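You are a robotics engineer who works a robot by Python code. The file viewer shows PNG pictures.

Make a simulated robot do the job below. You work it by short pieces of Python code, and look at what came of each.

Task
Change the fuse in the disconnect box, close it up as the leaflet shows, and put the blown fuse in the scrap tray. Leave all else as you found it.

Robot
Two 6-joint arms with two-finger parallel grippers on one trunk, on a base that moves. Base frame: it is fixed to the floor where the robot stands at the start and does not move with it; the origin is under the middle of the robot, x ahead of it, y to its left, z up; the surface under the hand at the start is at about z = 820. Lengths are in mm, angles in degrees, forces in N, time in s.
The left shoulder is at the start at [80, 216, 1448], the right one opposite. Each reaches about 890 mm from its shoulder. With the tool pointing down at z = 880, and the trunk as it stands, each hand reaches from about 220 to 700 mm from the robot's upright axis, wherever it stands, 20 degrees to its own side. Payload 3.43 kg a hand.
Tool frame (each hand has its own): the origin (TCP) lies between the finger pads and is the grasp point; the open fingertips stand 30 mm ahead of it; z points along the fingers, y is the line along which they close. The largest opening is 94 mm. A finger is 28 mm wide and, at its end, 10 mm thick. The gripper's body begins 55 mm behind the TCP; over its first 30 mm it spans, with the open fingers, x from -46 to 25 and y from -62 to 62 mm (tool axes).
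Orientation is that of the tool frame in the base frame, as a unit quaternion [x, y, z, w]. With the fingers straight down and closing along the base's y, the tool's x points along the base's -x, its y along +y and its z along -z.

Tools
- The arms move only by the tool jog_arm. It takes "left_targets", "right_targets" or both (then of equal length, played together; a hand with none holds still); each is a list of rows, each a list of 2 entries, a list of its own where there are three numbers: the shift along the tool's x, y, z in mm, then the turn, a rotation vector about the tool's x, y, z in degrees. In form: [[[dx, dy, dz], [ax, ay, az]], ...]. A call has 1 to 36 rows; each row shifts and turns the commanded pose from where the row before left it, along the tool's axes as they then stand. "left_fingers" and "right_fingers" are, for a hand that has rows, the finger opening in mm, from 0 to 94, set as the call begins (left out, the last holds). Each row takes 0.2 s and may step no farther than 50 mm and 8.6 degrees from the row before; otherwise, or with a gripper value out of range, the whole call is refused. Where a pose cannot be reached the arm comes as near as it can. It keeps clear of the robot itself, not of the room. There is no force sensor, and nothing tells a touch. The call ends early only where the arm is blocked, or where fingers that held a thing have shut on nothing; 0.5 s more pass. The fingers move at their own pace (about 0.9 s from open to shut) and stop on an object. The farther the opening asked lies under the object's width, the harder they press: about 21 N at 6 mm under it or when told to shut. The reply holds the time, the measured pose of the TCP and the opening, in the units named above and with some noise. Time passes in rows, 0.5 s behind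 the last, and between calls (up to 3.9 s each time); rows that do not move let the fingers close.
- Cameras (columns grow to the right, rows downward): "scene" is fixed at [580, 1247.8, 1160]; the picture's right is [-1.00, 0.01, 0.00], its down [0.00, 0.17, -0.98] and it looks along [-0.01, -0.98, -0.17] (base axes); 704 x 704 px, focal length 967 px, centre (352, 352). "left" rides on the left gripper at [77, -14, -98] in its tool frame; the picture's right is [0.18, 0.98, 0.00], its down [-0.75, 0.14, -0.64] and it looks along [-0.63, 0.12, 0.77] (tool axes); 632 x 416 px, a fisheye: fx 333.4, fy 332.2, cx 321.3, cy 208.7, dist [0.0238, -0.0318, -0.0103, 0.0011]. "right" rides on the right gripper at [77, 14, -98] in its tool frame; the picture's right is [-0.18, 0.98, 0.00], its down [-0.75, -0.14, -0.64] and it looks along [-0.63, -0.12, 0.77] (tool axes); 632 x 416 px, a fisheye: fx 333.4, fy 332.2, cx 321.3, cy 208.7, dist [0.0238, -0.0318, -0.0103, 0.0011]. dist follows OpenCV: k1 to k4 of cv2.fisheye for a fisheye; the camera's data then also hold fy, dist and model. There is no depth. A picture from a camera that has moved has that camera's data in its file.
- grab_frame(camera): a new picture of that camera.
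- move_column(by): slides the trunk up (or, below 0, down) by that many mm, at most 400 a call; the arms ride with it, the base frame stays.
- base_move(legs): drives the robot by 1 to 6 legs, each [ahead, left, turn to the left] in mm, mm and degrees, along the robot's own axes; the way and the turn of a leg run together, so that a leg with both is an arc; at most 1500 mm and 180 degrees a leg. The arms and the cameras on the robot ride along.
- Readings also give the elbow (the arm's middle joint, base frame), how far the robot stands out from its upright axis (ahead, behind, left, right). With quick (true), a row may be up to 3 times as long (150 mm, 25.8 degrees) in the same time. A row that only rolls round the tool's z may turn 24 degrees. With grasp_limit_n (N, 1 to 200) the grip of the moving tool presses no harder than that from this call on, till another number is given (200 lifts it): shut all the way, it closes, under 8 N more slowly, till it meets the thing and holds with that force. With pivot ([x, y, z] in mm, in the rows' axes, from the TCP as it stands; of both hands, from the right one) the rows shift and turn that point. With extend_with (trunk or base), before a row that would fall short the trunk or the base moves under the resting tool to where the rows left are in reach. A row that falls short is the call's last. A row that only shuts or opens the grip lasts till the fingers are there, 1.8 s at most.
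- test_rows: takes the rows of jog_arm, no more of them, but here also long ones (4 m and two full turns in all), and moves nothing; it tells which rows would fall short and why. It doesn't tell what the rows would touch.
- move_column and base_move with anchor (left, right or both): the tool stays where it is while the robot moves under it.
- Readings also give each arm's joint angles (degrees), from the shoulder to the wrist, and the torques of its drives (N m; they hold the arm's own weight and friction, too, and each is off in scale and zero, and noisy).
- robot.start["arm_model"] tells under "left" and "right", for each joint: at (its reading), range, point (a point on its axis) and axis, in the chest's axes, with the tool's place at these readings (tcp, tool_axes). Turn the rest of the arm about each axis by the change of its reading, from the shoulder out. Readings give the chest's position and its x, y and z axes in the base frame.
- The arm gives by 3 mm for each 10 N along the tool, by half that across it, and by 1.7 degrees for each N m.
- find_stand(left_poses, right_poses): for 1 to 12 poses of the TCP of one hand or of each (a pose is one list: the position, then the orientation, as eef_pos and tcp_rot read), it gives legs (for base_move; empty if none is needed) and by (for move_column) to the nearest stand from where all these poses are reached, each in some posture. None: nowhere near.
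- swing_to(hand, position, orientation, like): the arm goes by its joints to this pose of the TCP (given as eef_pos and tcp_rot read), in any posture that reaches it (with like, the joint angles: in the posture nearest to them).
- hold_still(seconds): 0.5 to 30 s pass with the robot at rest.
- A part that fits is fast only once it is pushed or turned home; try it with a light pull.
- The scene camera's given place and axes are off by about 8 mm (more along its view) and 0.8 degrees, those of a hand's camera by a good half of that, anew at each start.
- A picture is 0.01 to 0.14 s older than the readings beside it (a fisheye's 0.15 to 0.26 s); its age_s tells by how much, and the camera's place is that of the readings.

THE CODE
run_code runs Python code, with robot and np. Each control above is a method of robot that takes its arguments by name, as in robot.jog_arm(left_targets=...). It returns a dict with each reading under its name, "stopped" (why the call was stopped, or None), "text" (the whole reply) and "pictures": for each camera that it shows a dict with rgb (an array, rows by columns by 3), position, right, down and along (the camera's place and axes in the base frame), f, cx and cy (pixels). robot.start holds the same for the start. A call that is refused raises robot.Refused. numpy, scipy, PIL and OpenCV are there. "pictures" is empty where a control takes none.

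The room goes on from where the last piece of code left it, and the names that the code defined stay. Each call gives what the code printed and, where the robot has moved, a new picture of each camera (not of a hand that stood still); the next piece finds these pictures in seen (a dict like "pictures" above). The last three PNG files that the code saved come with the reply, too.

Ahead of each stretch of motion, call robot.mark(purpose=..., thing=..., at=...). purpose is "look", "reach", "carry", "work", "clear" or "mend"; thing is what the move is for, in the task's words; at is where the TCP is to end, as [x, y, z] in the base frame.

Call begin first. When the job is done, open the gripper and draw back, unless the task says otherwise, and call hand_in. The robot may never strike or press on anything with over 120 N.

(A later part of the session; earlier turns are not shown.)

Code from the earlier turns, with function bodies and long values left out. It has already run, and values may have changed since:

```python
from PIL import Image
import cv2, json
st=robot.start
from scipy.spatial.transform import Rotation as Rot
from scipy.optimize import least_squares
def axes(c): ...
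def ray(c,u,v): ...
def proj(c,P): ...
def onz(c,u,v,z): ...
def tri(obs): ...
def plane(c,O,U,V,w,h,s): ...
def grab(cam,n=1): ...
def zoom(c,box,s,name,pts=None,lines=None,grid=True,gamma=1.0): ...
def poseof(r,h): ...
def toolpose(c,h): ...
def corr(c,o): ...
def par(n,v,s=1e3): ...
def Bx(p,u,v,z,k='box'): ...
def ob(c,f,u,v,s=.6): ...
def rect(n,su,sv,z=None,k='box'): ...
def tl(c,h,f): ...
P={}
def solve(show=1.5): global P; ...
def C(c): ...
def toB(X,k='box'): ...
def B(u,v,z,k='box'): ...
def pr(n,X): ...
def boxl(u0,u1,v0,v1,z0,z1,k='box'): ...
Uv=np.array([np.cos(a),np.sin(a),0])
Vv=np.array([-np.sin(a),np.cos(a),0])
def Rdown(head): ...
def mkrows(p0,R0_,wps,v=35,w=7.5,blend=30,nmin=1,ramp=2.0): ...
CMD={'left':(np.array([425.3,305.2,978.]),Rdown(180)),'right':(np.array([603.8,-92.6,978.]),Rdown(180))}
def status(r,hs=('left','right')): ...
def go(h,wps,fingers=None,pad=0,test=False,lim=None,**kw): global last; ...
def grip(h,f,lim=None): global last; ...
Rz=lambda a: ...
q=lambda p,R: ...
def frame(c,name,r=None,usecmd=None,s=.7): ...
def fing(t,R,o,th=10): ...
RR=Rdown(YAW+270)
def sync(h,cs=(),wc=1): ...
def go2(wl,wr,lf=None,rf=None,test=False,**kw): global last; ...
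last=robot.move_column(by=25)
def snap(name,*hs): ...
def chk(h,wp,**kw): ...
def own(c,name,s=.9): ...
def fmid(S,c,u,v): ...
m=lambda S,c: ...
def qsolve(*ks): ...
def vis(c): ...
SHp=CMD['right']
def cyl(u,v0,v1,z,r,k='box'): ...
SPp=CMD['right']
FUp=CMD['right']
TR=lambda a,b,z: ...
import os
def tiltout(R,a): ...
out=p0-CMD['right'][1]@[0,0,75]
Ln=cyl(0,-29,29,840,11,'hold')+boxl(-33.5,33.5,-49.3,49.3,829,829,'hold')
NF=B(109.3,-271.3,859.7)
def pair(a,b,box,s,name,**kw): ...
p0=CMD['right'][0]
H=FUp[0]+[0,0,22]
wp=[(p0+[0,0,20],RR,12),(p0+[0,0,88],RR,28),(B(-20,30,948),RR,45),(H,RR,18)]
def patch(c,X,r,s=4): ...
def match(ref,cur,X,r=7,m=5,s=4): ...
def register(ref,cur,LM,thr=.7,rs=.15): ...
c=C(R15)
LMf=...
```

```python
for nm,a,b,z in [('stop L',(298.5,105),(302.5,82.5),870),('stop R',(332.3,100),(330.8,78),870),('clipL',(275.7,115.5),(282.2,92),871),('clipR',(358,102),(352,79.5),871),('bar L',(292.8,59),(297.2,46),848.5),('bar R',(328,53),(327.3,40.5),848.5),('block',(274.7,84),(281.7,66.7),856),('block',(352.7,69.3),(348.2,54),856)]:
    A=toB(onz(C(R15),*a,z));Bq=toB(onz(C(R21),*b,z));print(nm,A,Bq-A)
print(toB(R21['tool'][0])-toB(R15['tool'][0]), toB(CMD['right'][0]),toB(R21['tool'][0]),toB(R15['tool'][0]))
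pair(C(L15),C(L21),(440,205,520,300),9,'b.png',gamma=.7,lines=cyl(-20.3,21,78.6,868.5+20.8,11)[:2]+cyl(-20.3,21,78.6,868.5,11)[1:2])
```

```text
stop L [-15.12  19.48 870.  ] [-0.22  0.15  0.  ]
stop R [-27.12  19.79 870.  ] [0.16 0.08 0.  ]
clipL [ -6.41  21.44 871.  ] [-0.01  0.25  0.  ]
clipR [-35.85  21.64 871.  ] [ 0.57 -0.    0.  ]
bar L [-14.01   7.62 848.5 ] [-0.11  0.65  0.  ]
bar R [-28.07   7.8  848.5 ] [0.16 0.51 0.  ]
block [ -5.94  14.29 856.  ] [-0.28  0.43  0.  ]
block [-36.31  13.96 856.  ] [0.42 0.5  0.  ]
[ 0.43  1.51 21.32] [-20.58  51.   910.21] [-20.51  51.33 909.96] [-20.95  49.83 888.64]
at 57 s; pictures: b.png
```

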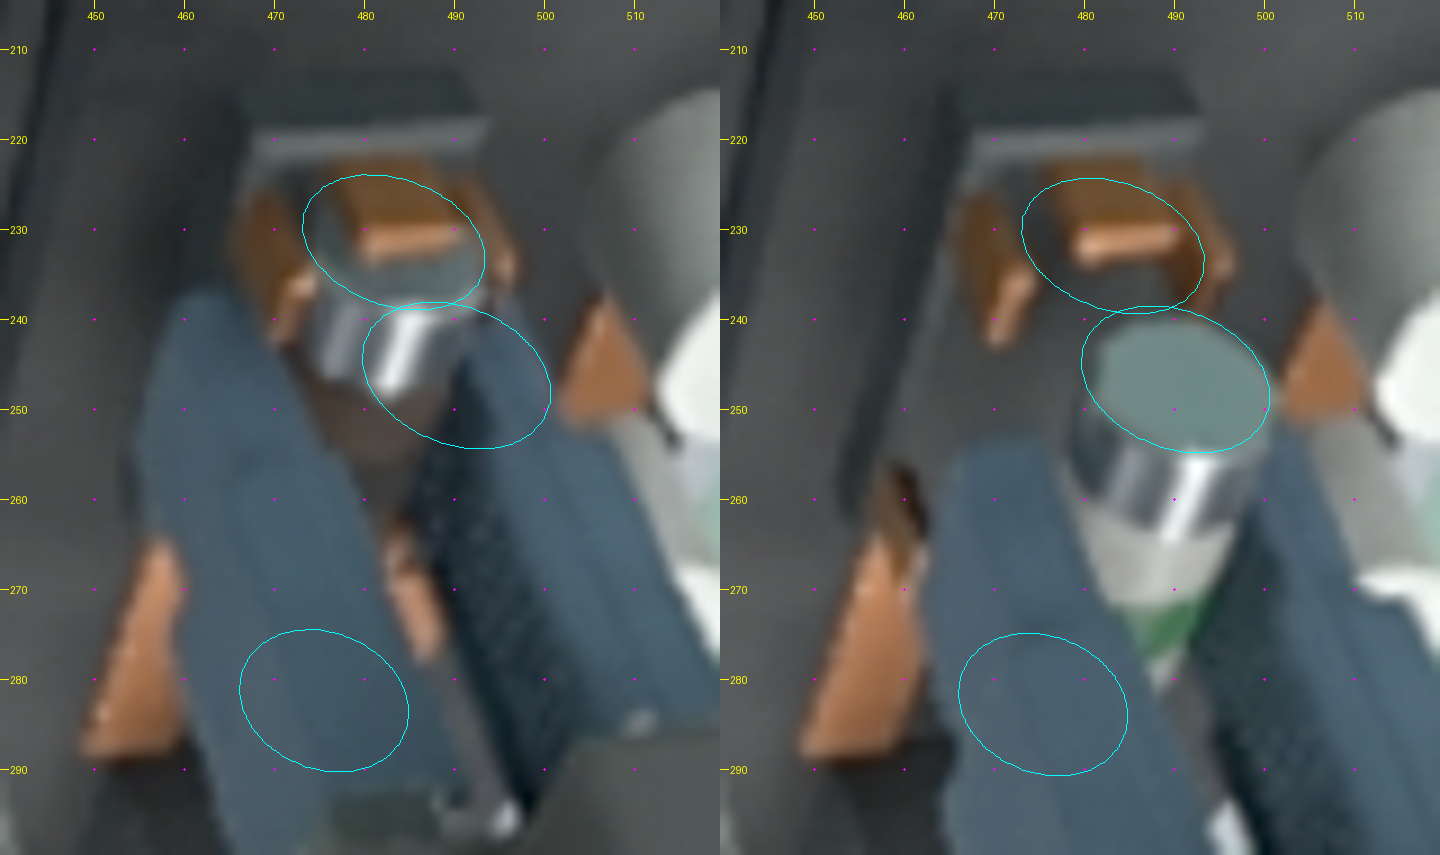

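```python
p0=CMD['right'][0]-.3*Uv-.3*Vv
tg=p0+[0,0,-25.5]
robot.mark(purpose='work',thing='new fuse',at=tg.tolist())
go('right',[(p0+[0,0,-4],RR,6),(tg,RR,6)],ramp=1,blend=2,pad=1)
cmd_press=CMD['right']
snap('22','right','scene','left');L22['own']='L9'
pair(R15,R22,(250,30,390,260),5,'a.png',gamma=.8)
pair(S15,S22,(295,385,365,460),11,'b.png',gamma=.7)
```

```text
t 58.5 stopped None chest [131.8, 32.5, 1473.3]
right box [-20.89  49.68 889.8 ] cmd [-20.88  50.7  884.71] roterr [ 0.25  0.04 -0.14] open 20.7 
  q [-36.7, 26.5, 0.0, 57.3, -0.3, -83.9, -25.9] tau [-3.88, 14.19, -1.55, 4.1, 1.56, 1.12, -0.25]
right est [-21.    50.4  888.66] cam [-21.22  50.81 891.46]
left est [-172.82  233.67 1000.22] cam [-173.33  234.81  999.65]
at 59 s; pictures: scene, right, a.png, b.png
```

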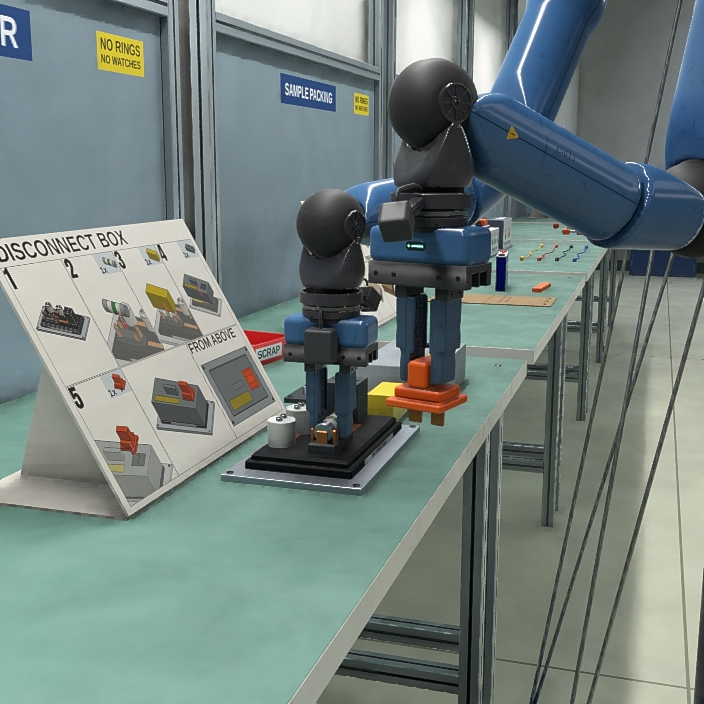

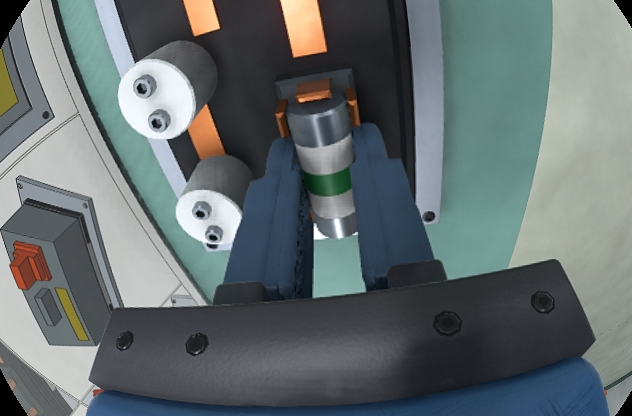

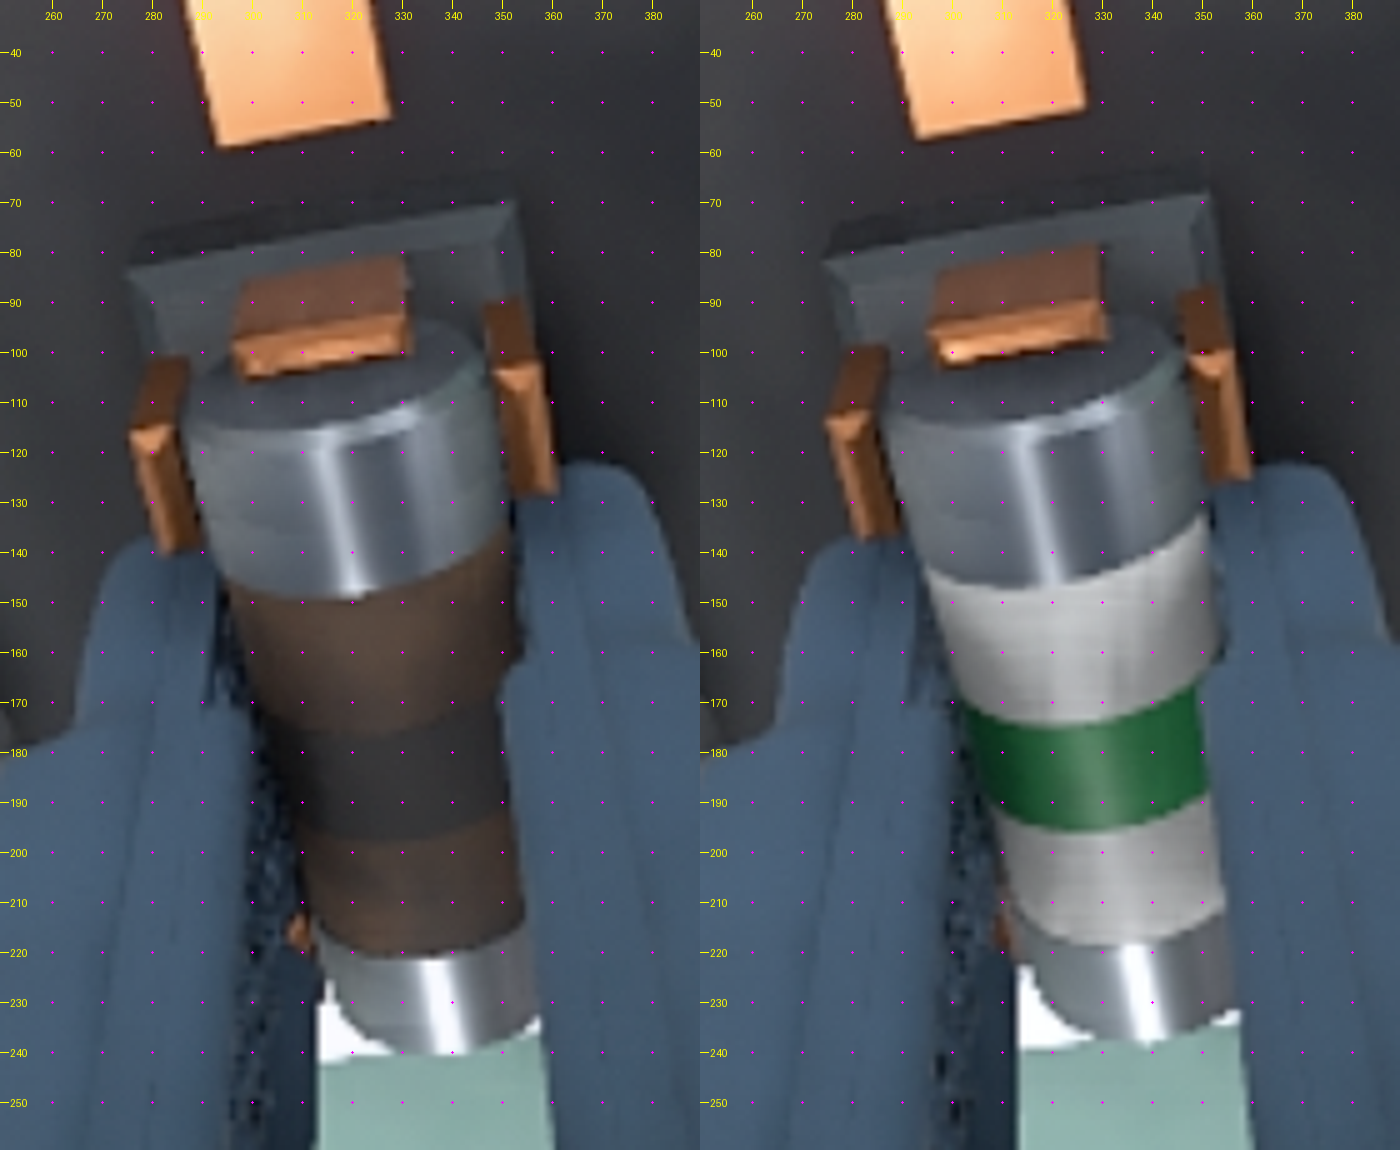

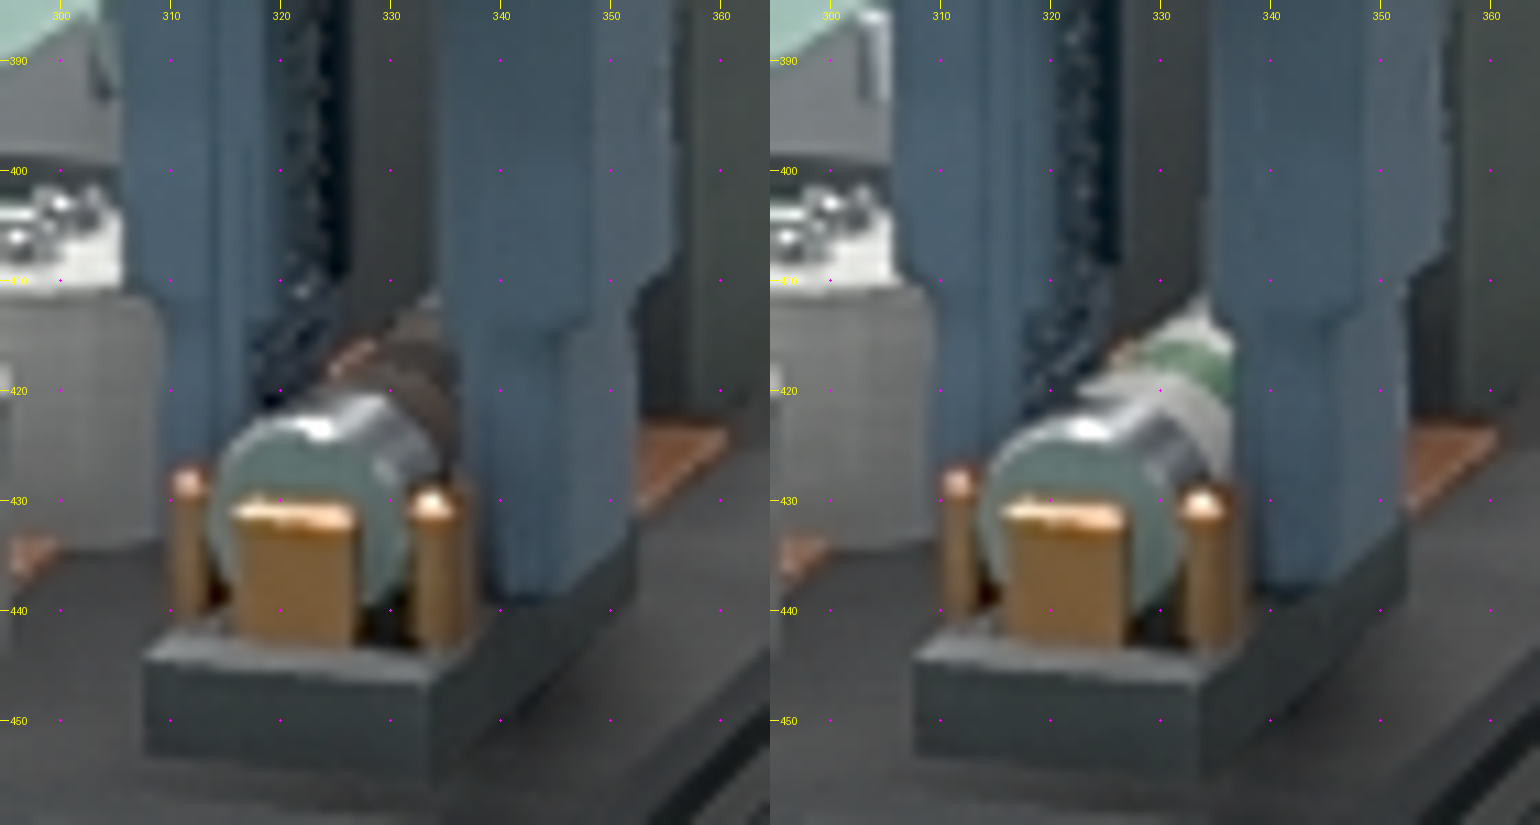

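```python
def jac(h,r):
    M=st['arm_model'][h];q=np.radians(np.array(r[h+'_joint angles'])-M['at'])
    pts=np.array(M['point']+[M['tcp']],float);ax=np.array(M['axis'],float)
    for i in range(7):
        Q=Rot.from_rotvec(ax[i]*q[i]).as_matrix();pts[i+1:]=(pts[i+1:]-pts[i])@Q.T+pts[i];ax[i+1:]=ax[i+1:]@Q.T
    tip=pts[-1]+[0,0,-25]
    return np.array([np.cross(ax[i],tip-pts[i])/1000 for i in range(7)])
def force(h,r,tau0):
    w=1/np.array([.4,.7,1e3,.3,.08,.1,1e3]);d=np.array(r[h+'_joint torques'])-tau0
    return np.linalg.lstsq(jac(h,r)*w[:,None],d*w,rcond=None)[0]
tauF=np.array([-.3,17.7,-1.5,6.0,0,-.08,-.18])
print('press',force('right',last,tauF))
CMD['right']=cmd_press
tg=cmd_press[0]+[0,0,7]
robot.mark(purpose='work',thing='new fuse (light pull)',at=tg.tolist())
go('right',[(tg,None)],v=4,ramp=0)
cmd_pull=CMD['right']
print('pull',force('right',last,tauF))
snap('23','right','scene')
pair(R22,R23,(250,30,390,200),5,'a.png',gamma=.8)
pair(S22,S23,(295,385,365,460),11,'b.png',gamma=.7)
def shift(a,b,box,m=6):
    x0,y0,x1,y1=box;g=lambda c:cv2.resize(cv2.cvtColor(c['rgb'],cv2.COLOR_RGB2GRAY).astype(np.float32),None,fx=5,fy=5,interpolation=cv2.INTER_CUBIC)
    A=g(a)[y0*5:y1*5,x0*5:x1*5];Bm=g(b)[(y0-m)*5:(y1+m)*5,(x0-m)*5:(x1+m)*5]
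    R=cv2.matchTemplate(Bm,A,cv2.TM_CCOEFF_NORMED);j,i=np.unravel_index(R.argmax(),R.shape);return round(i/5-m,1),round(j/5-m,1),round(float(R.max()),2)
print('fuse in scene',shift(S22,S23,(318,412,334,427)),'finger',shift(S22,S23,(335,400,358,420)),'block in hand cam',shift(R22,R23,(270,40,360,88)))
```

```text
press [  0.07   8.55 -11.76]
t 59.1 stopped None chest [133.7, 33.1, 1473.5]
right box [-20.9   49.37 890.2 ] cmd [-20.88  50.7  891.71] roterr [ 0.16 -0.03 -0.14] open 20.7 
  q [-36.6, 26.2, 0.0, 58.1, -0.2, -84.3, -26.0] tau [-2.86, 19.26, -1.48, 7.28, 1.05, 0.27, -0.26]
pull [-1.58  4.64  2.22]
right est [-20.45  50.27 890.92] cam [-19.58  50.74 890.85]
fuse in scene (np.float64(0.0), np.float64(-0.2), 0.99) finger (np.float64(0.0), np.float64(-0.2), 0.99) block in hand cam (np.float64(0.4), np.float64(0.6), 1.0)
at 59 s; pictures: scene, a.png, b.png
```

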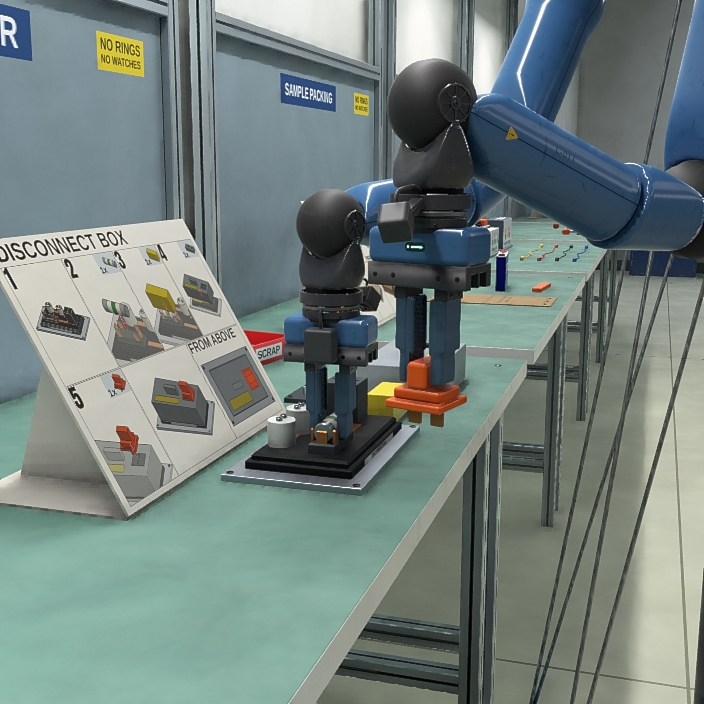

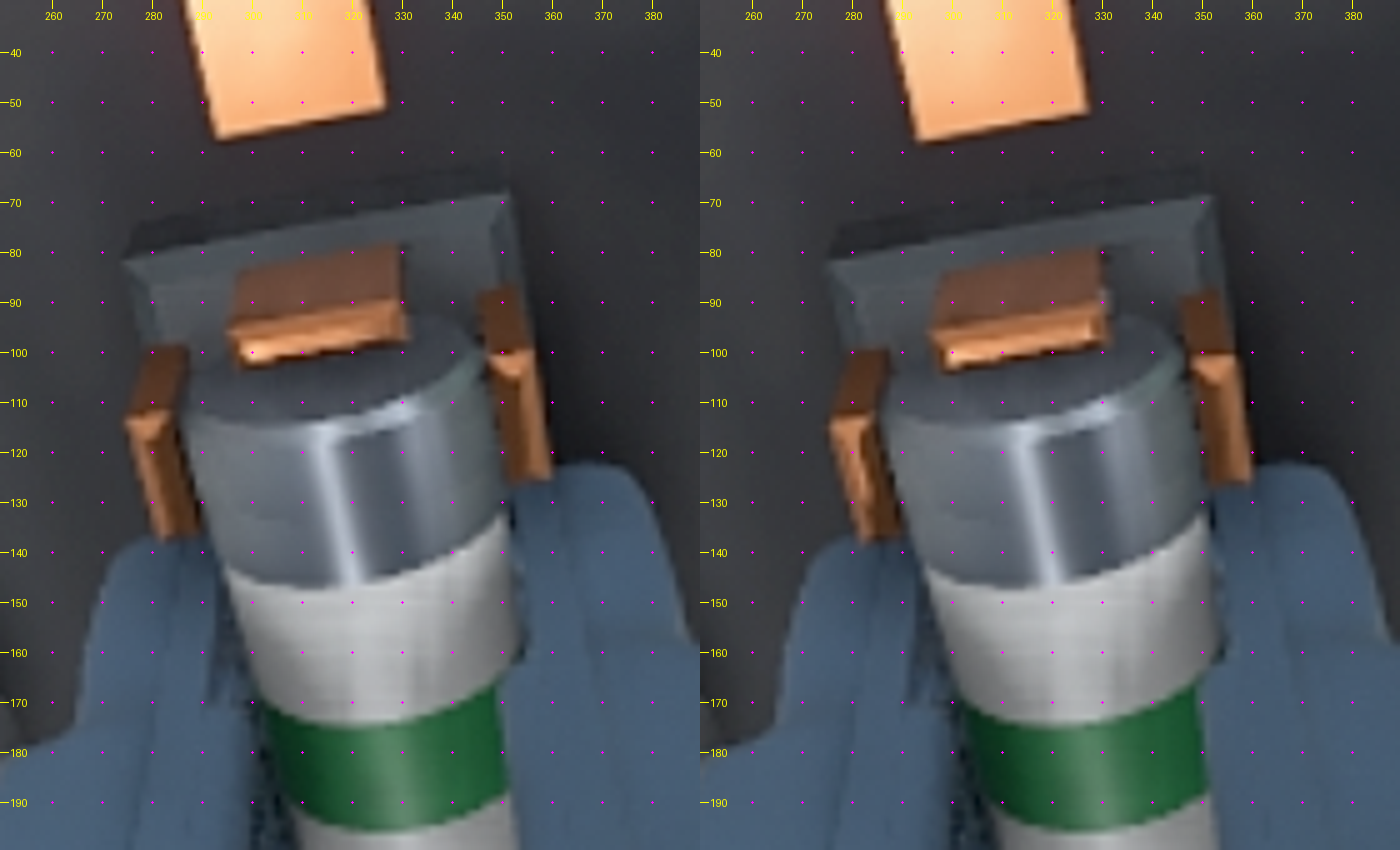

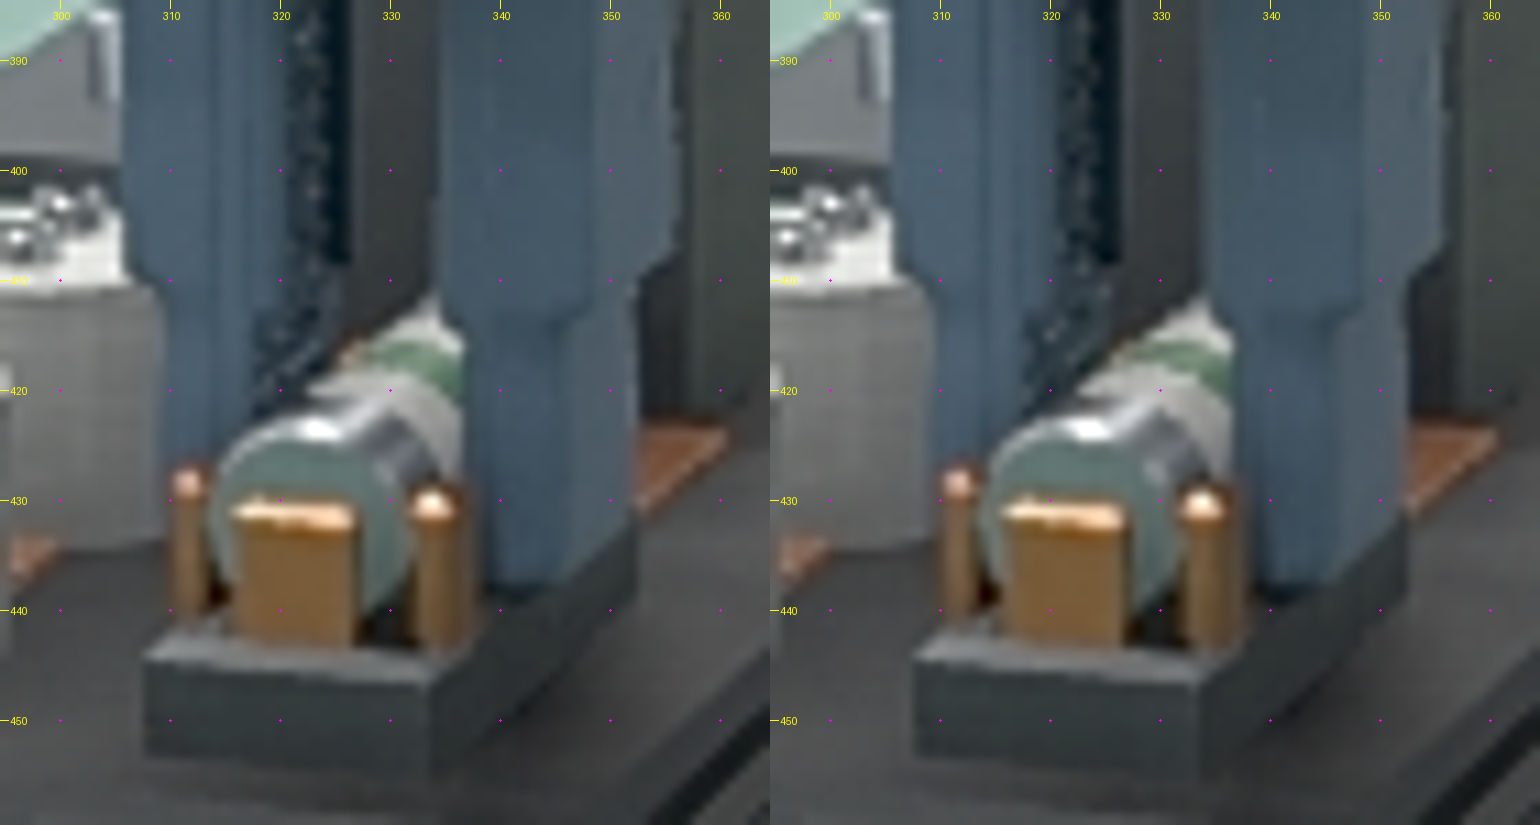

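```python
CMD['right']=cmd_pull
tg=cmd_pull[0]+Rz(9.55)@np.array([.4,-1.1,.8])
go('right',[(tg,None)],v=4,ramp=0)
cmd_pull=CMD['right']
print('pull',force('right',last,tauF))
snap('24','right','scene')
print('fuse in scene',shift(S22,S24,(318,412,334,427)),'finger',shift(S22,S24,(335,400,358,420)),'block in hand cam',shift(R22,R24,(270,40,360,88)))
```

```text
t 59.5 stopped None chest [133.7, 33.2, 1473.6]
right box [-20.9   49.37 890.2 ] cmd [-20.02  49.91 892.51] roterr [ 0.16 -0.03 -0.14] open 20.7 
  q [-36.6, 26.1, 0.0, 58.1, -0.2, -84.3, -26.0] tau [-2.49, 19.95, -1.48, 7.56, 0.94, -0.18, -0.26]
pull [-2.83  3.08  5.28]
right est [-20.18  50.02 891.19] cam [-19.62  50.77 890.86]
fuse in scene (np.float64(0.0), np.float64(-0.2), 0.99) finger (np.float64(0.0), np.float64(-0.2), 0.99) block in hand cam (np.float64(0.8), np.float64(1.2), 1.0)
at 60 s; pictures: scene
```

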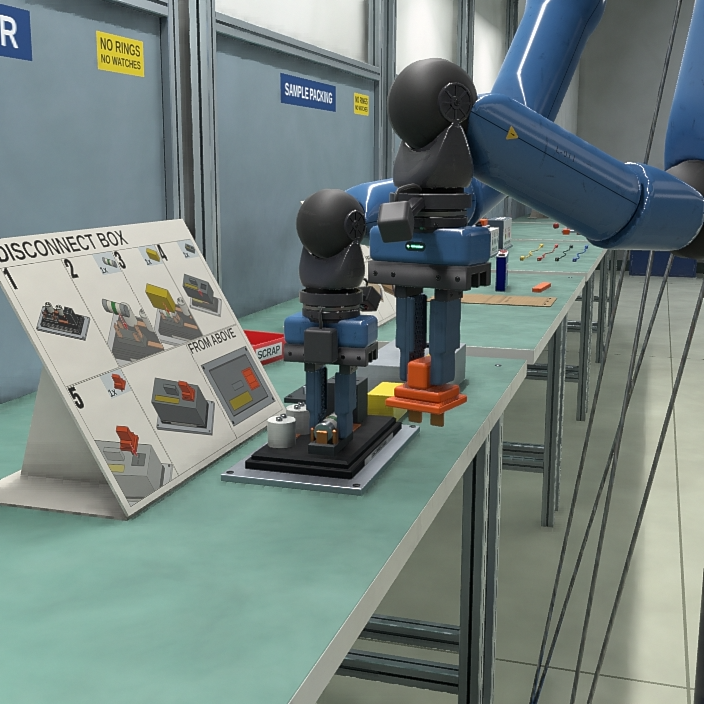

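```python
CMD['right']=cmd_pull
robot.mark(purpose='clear',thing='new fuse',at=(cmd_pull[0]+[0,0,55]).tolist())
grip('right',49); sync('right',[last['pictures']['right']] if 'right' in last['pictures'] else [])
p0=CMD['right'][0]
wp=[(p0+[0,0,58],RR,25),(SPp[0]+[0,0,78],RR,45),(SPp[0]+[0,0,34],RR,22)]
chk('right',wp,blend=28)
robot.mark(purpose='reach',thing='yellow shield',at=SPp[0].tolist())
go('right',wp,blend=28)
snap('25','right','scene','left');L25['own']='L9'
b=toB(SPp[0]);Lsp=boxl(b[0]-18.4,b[0]+18.4,b[1]-38,b[1]+39,820.2,859.5)
zoom(C(R25),(220,10,440,240),6,'a.png',lines=Lsp,gamma=.8)
pair(S13,S25,(295,385,365,460),11,'b.png',gamma=.7)
pair(L13,L25,(440,205,520,300),9,'c.png',gamma=.7)
```

```text
t 60.6 stopped None chest [132.8, 33.8, 1473.0]
right box [-21.88  48.84 892.6 ] cmd [-20.02  49.91 892.51] roterr [ 0.16 -0.03 -0.14] open 48.9 
  q [-36.7, 26.2, 0.0, 58.3, -0.2, -84.6, -25.9] tau [-0.22, 17.73, -1.66, 6.02, 0.02, -0.13, -0.19]
12 every row is in reach
t 63.3 stopped None chest [132.0, 33.9, 1473.3]
right box [ -22.21 -190.17  904.4 ] cmd [ -20.86 -189.95  905.11] roterr [-0.05 -0.32 -0.05] open 48.9 
  q [-16.8, -7.7, 0.0, 104.4, 0.1, -96.6, -45.8] tau [-0.53, 6.27, -1.56, 6.41, -0.04, -0.15, -0.15]
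right est [ -21.65 -189.17  904.59] cam [ -21.9  -187.38  904.27]
left est [-172.63  234.73 1000.54] cam [-173.6   235.49  999.4 ]
at 63 s; pictures: scene, right, a.png, b.png, c.png
```

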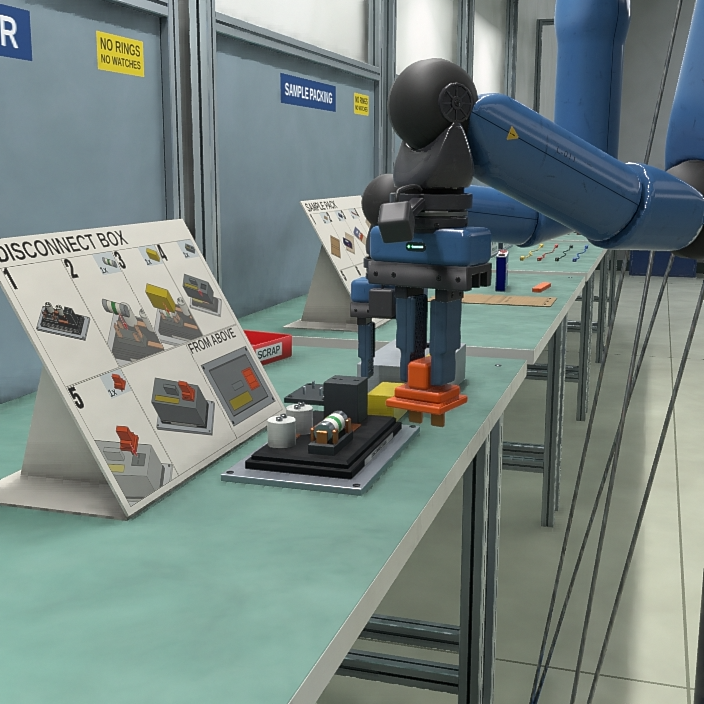

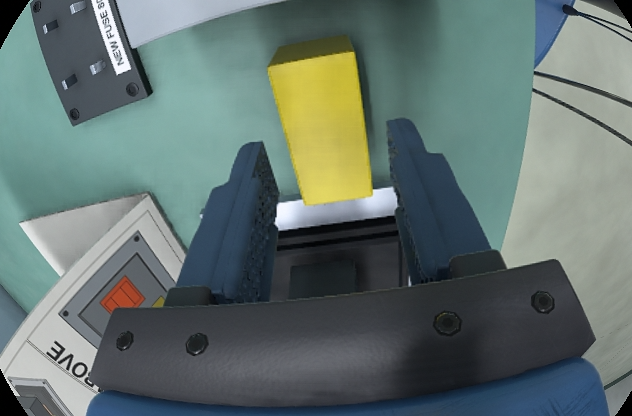

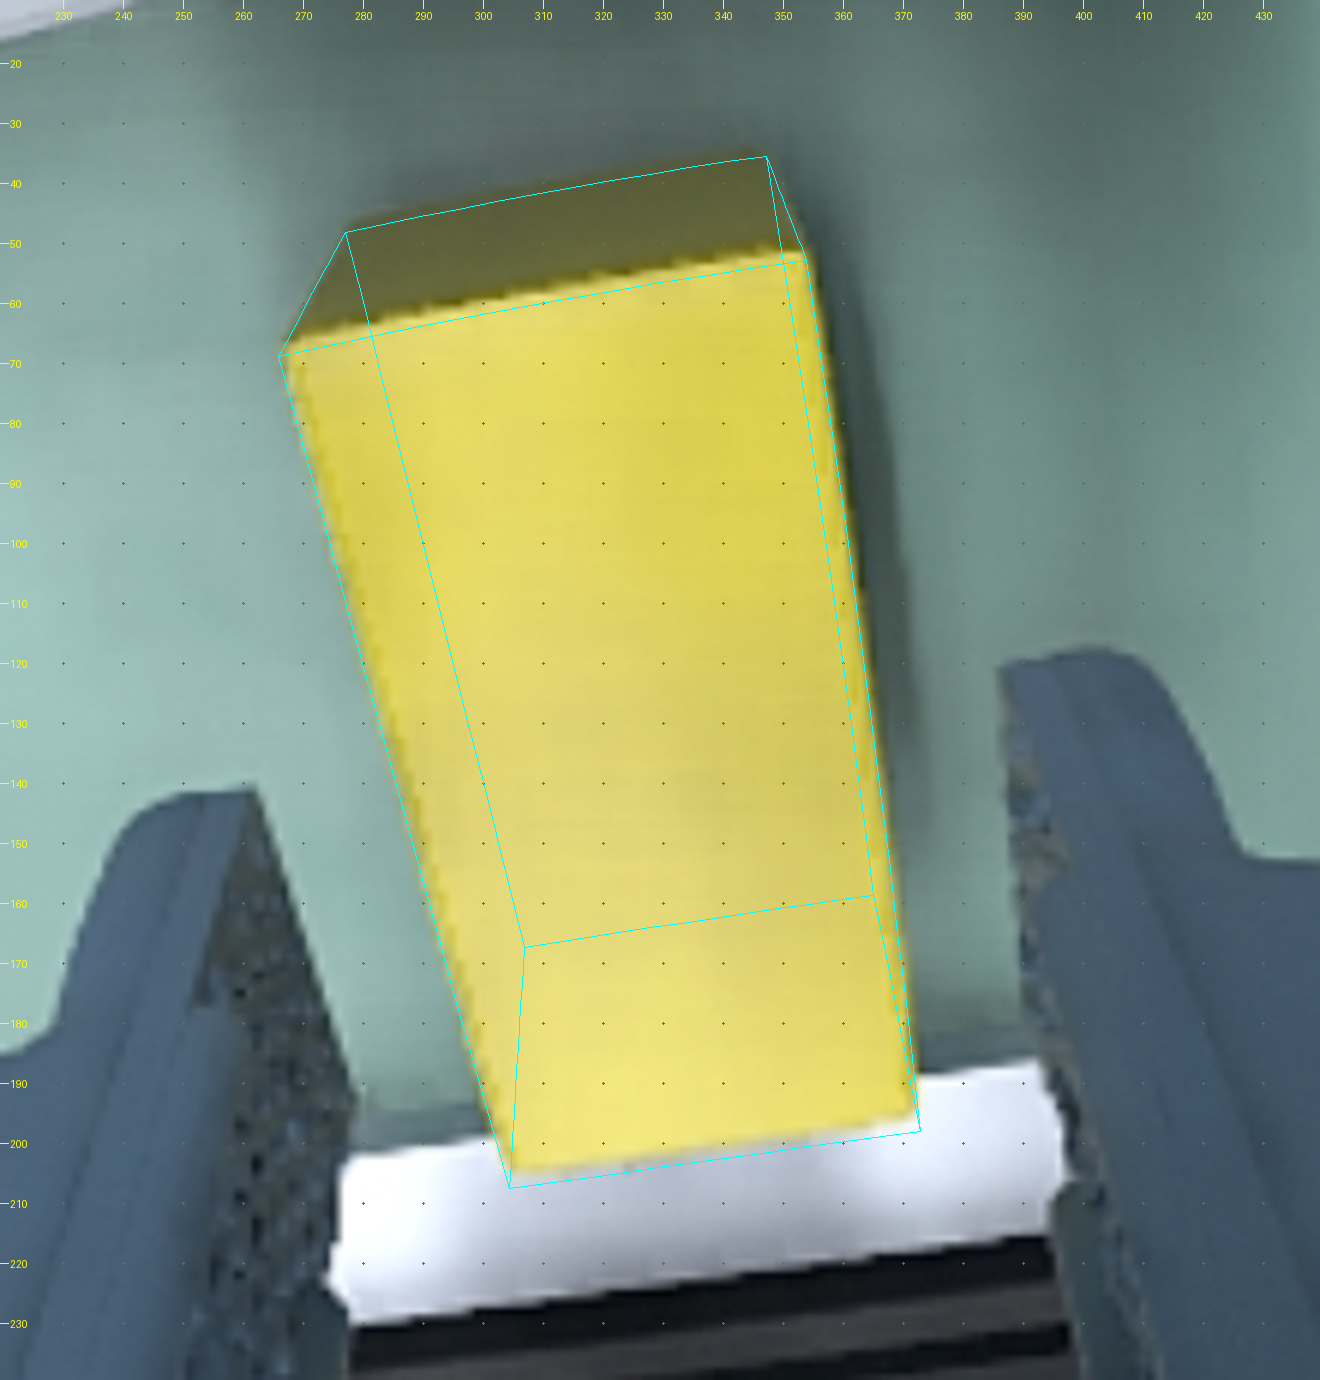

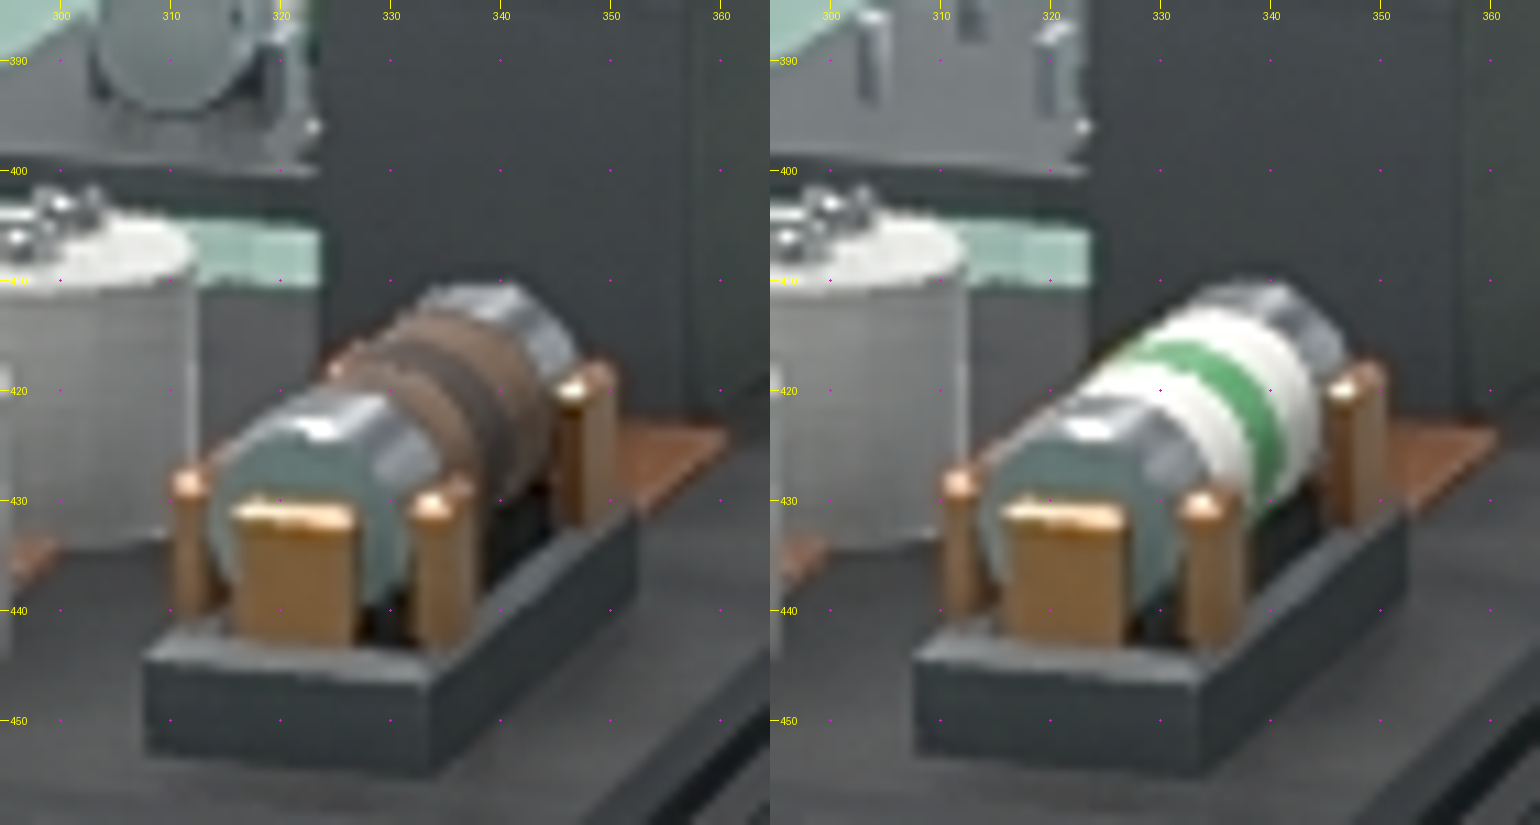

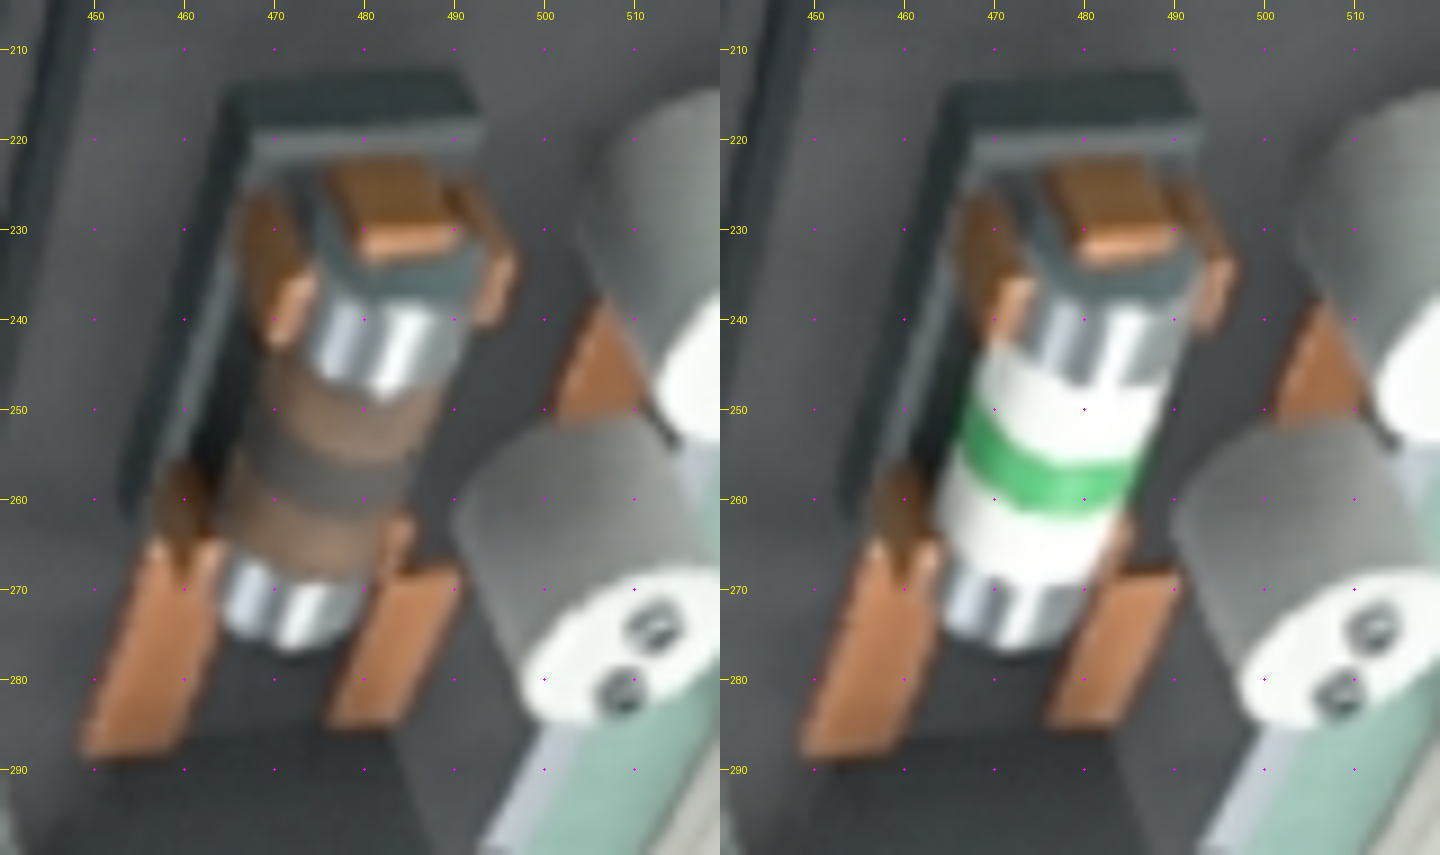

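```python
tg=SPp[0]-.8*Uv*0-.9*Vv+[0,0,-.3]
go('right',[(tg,RR)],v=18)
grip('right',0)
snap('26','right')
print('shield in hand',shift(R13,R26,(262,58,365,100)),shift(R11,R26,(262,58,365,100)))
assert 35<last['right_opening']<38
p0=CMD['right'][0]
H=SHp[0]+[0,0,40]
wp=[(p0+[0,0,20],RR,15),(p0+[0,0,92],RR,28),(SHp[0]+[0,0,66],RR,45),(H,RR,16)]
chk('right',wp,blend=24)
robot.mark(purpose='carry',thing='yellow shield',at=SHp[0].tolist())
go('right',wp,blend=24)
snap('27','right','scene','left');L27['own']='L9'
c=C(R11)
LMs=[(onz(c,u,v,z),r) for u,v,z,r in [(310,40,848.5,8),(212,32,848.5,8),(153,81,881,5),(167,116,881,5),(206,201,881,4),(210,125,848.5,6)]]
register(R11,R27,LMs);register(R10,R27,LMs);register(R11,R10,LMs)
pair(R11,R27,(240,20,400,270),5,'a.png',gamma=.8)
sh=P['sh']
zoom(C(S27),(285,365,375,465),12,'b.png',gamma=.7,lines=boxl(*sh[:4],sh[4]+40,sh[5]+40))
pair(C(L9),C(L27),(440,200,530,310),8,'c.png',gamma=.7,lines=boxl(*sh[:4],sh[4]+40,sh[5]+40)+boxl(*sh))
```

```text
t 64.6 stopped None chest [132.3, 34.2, 1473.3]
right box [ -19.55 -189.62  871.5 ] cmd [ -20.85 -190.85  870.81] roterr [-0.05 -0.32 -0.05] open 48.9 
  q [-16.3, -7.4, 0.0, 98.1, 0.1, -90.6, -46.2] tau [-0.78, 6.28, -1.47, 6.3, -0.01, 0.01, -0.14]
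t 65.9 stopped None chest [132.3, 34.2, 1473.2]
right box [ -19.86 -189.3   871.6 ] cmd [ -20.85 -190.85  870.81] roterr [-0.03 -0.16 -0.05] open 36.3 
  q [-16.4, -7.4, 0.0, 98.1, 0.1, -90.7, -46.1] tau [-0.26, 7.16, -1.49, 6.21, 0.0, -0.09, -0.17]
right est [ -20.31 -190.11  871.38] cam [ -20.23 -190.17  871.75]
shield in hand (np.float64(0.0), np.float64(3.8), 1.0) (np.float64(4.0), np.float64(5.6), 0.8)
13 every row is in reach
t 69.0 stopped None chest [133.9, 35.6, 1472.7]
right box [-18.72  48.5  934.8 ] cmd [-20.04  49.23 937.06] roterr [0.05 0.32 0.02] open 36.3 
  q [-36.4, 25.0, 0.0, 68.2, -0.1, -93.4, -26.1] tau [-0.34, 17.88, -1.51, 6.01, 0.0, -0.01, -0.14]
right est [-19.97  48.97 935.72] cam [-21.16  49.17 935.29]
left est [-172.39  235.59 1000.64] cam [-173.2   236.45  999.79]
  lm [-20.78   2.1  848.5 ] [-0.07  0.5 ] 0.99
  lm [ 18.33 -11.36 848.5 ] [-0.34  0.62] 0.99
  lm [ 34.03  -4.4  881.  ] [-0.36  0.59] 0.88
  lm [ 34.16  10.23 881.  ] [-0.33  0.53] 0.91
  lm [ 34.24  51.75 881.  ] [-0.33  0.28] 0.86
  lm [ 33.71  31.05 848.5 ] [-0.28  0.03] 0.98
rms 0.18862017338823492 pose [-19.93  48.19 936.01] rel to ref [ 0.12 -0.74 38.94] rot [ 0.03  0.37 -0.02]
  lm [-20.78   2.1  848.5 ] [-0.08 -1.04] 0.99
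  lm [ 18.33 -11.36 848.5 ] [-0.07 -1.05] 1.0
  lm [ 34.03  -4.4  881.  ] [-0.02 -1.06] 0.97
  lm [ 34.16  10.23 881.  ] [ 0.01 -1.04] 0.97
  lm [ 34.24  51.75 881.  ] [ 0.07 -0.93] 0.95
  lm [ 33.71  31.05 848.5 ] [-0.04 -1.71] 0.97
rms 0.3047502479974624 pose [-19.92  49.91 935.13] rel to ref [-0.6   0.02  4.66] rot [ 0.15 -0.04 -0.09]
  lm [-20.78   2.1  848.5 ] [-0.01  1.53] 0.99
  lm [ 18.33 -11.36 848.5 ] [-0.27  1.68] 1.0
  lm [ 34.03  -4.4  881.  ] [-0.3   1.65] 0.89
  lm [ 34.16  10.23 881.  ] [-0.34  1.55] 0.91
  lm [ 34.24  51.75 881.  ] [-0.32  1.25] 0.75
  lm [ 33.71  31.05 848.5 ] [-0.29  1.43] 0.98
rms 0.07172502028930573 pose [-19.35  48.17 931.26] rel to ref [ 0.71 -0.76 34.19] rot [-0.11  0.4   0.06]
at 69 s; pictures: scene, right, a.png, b.png, c.png
```

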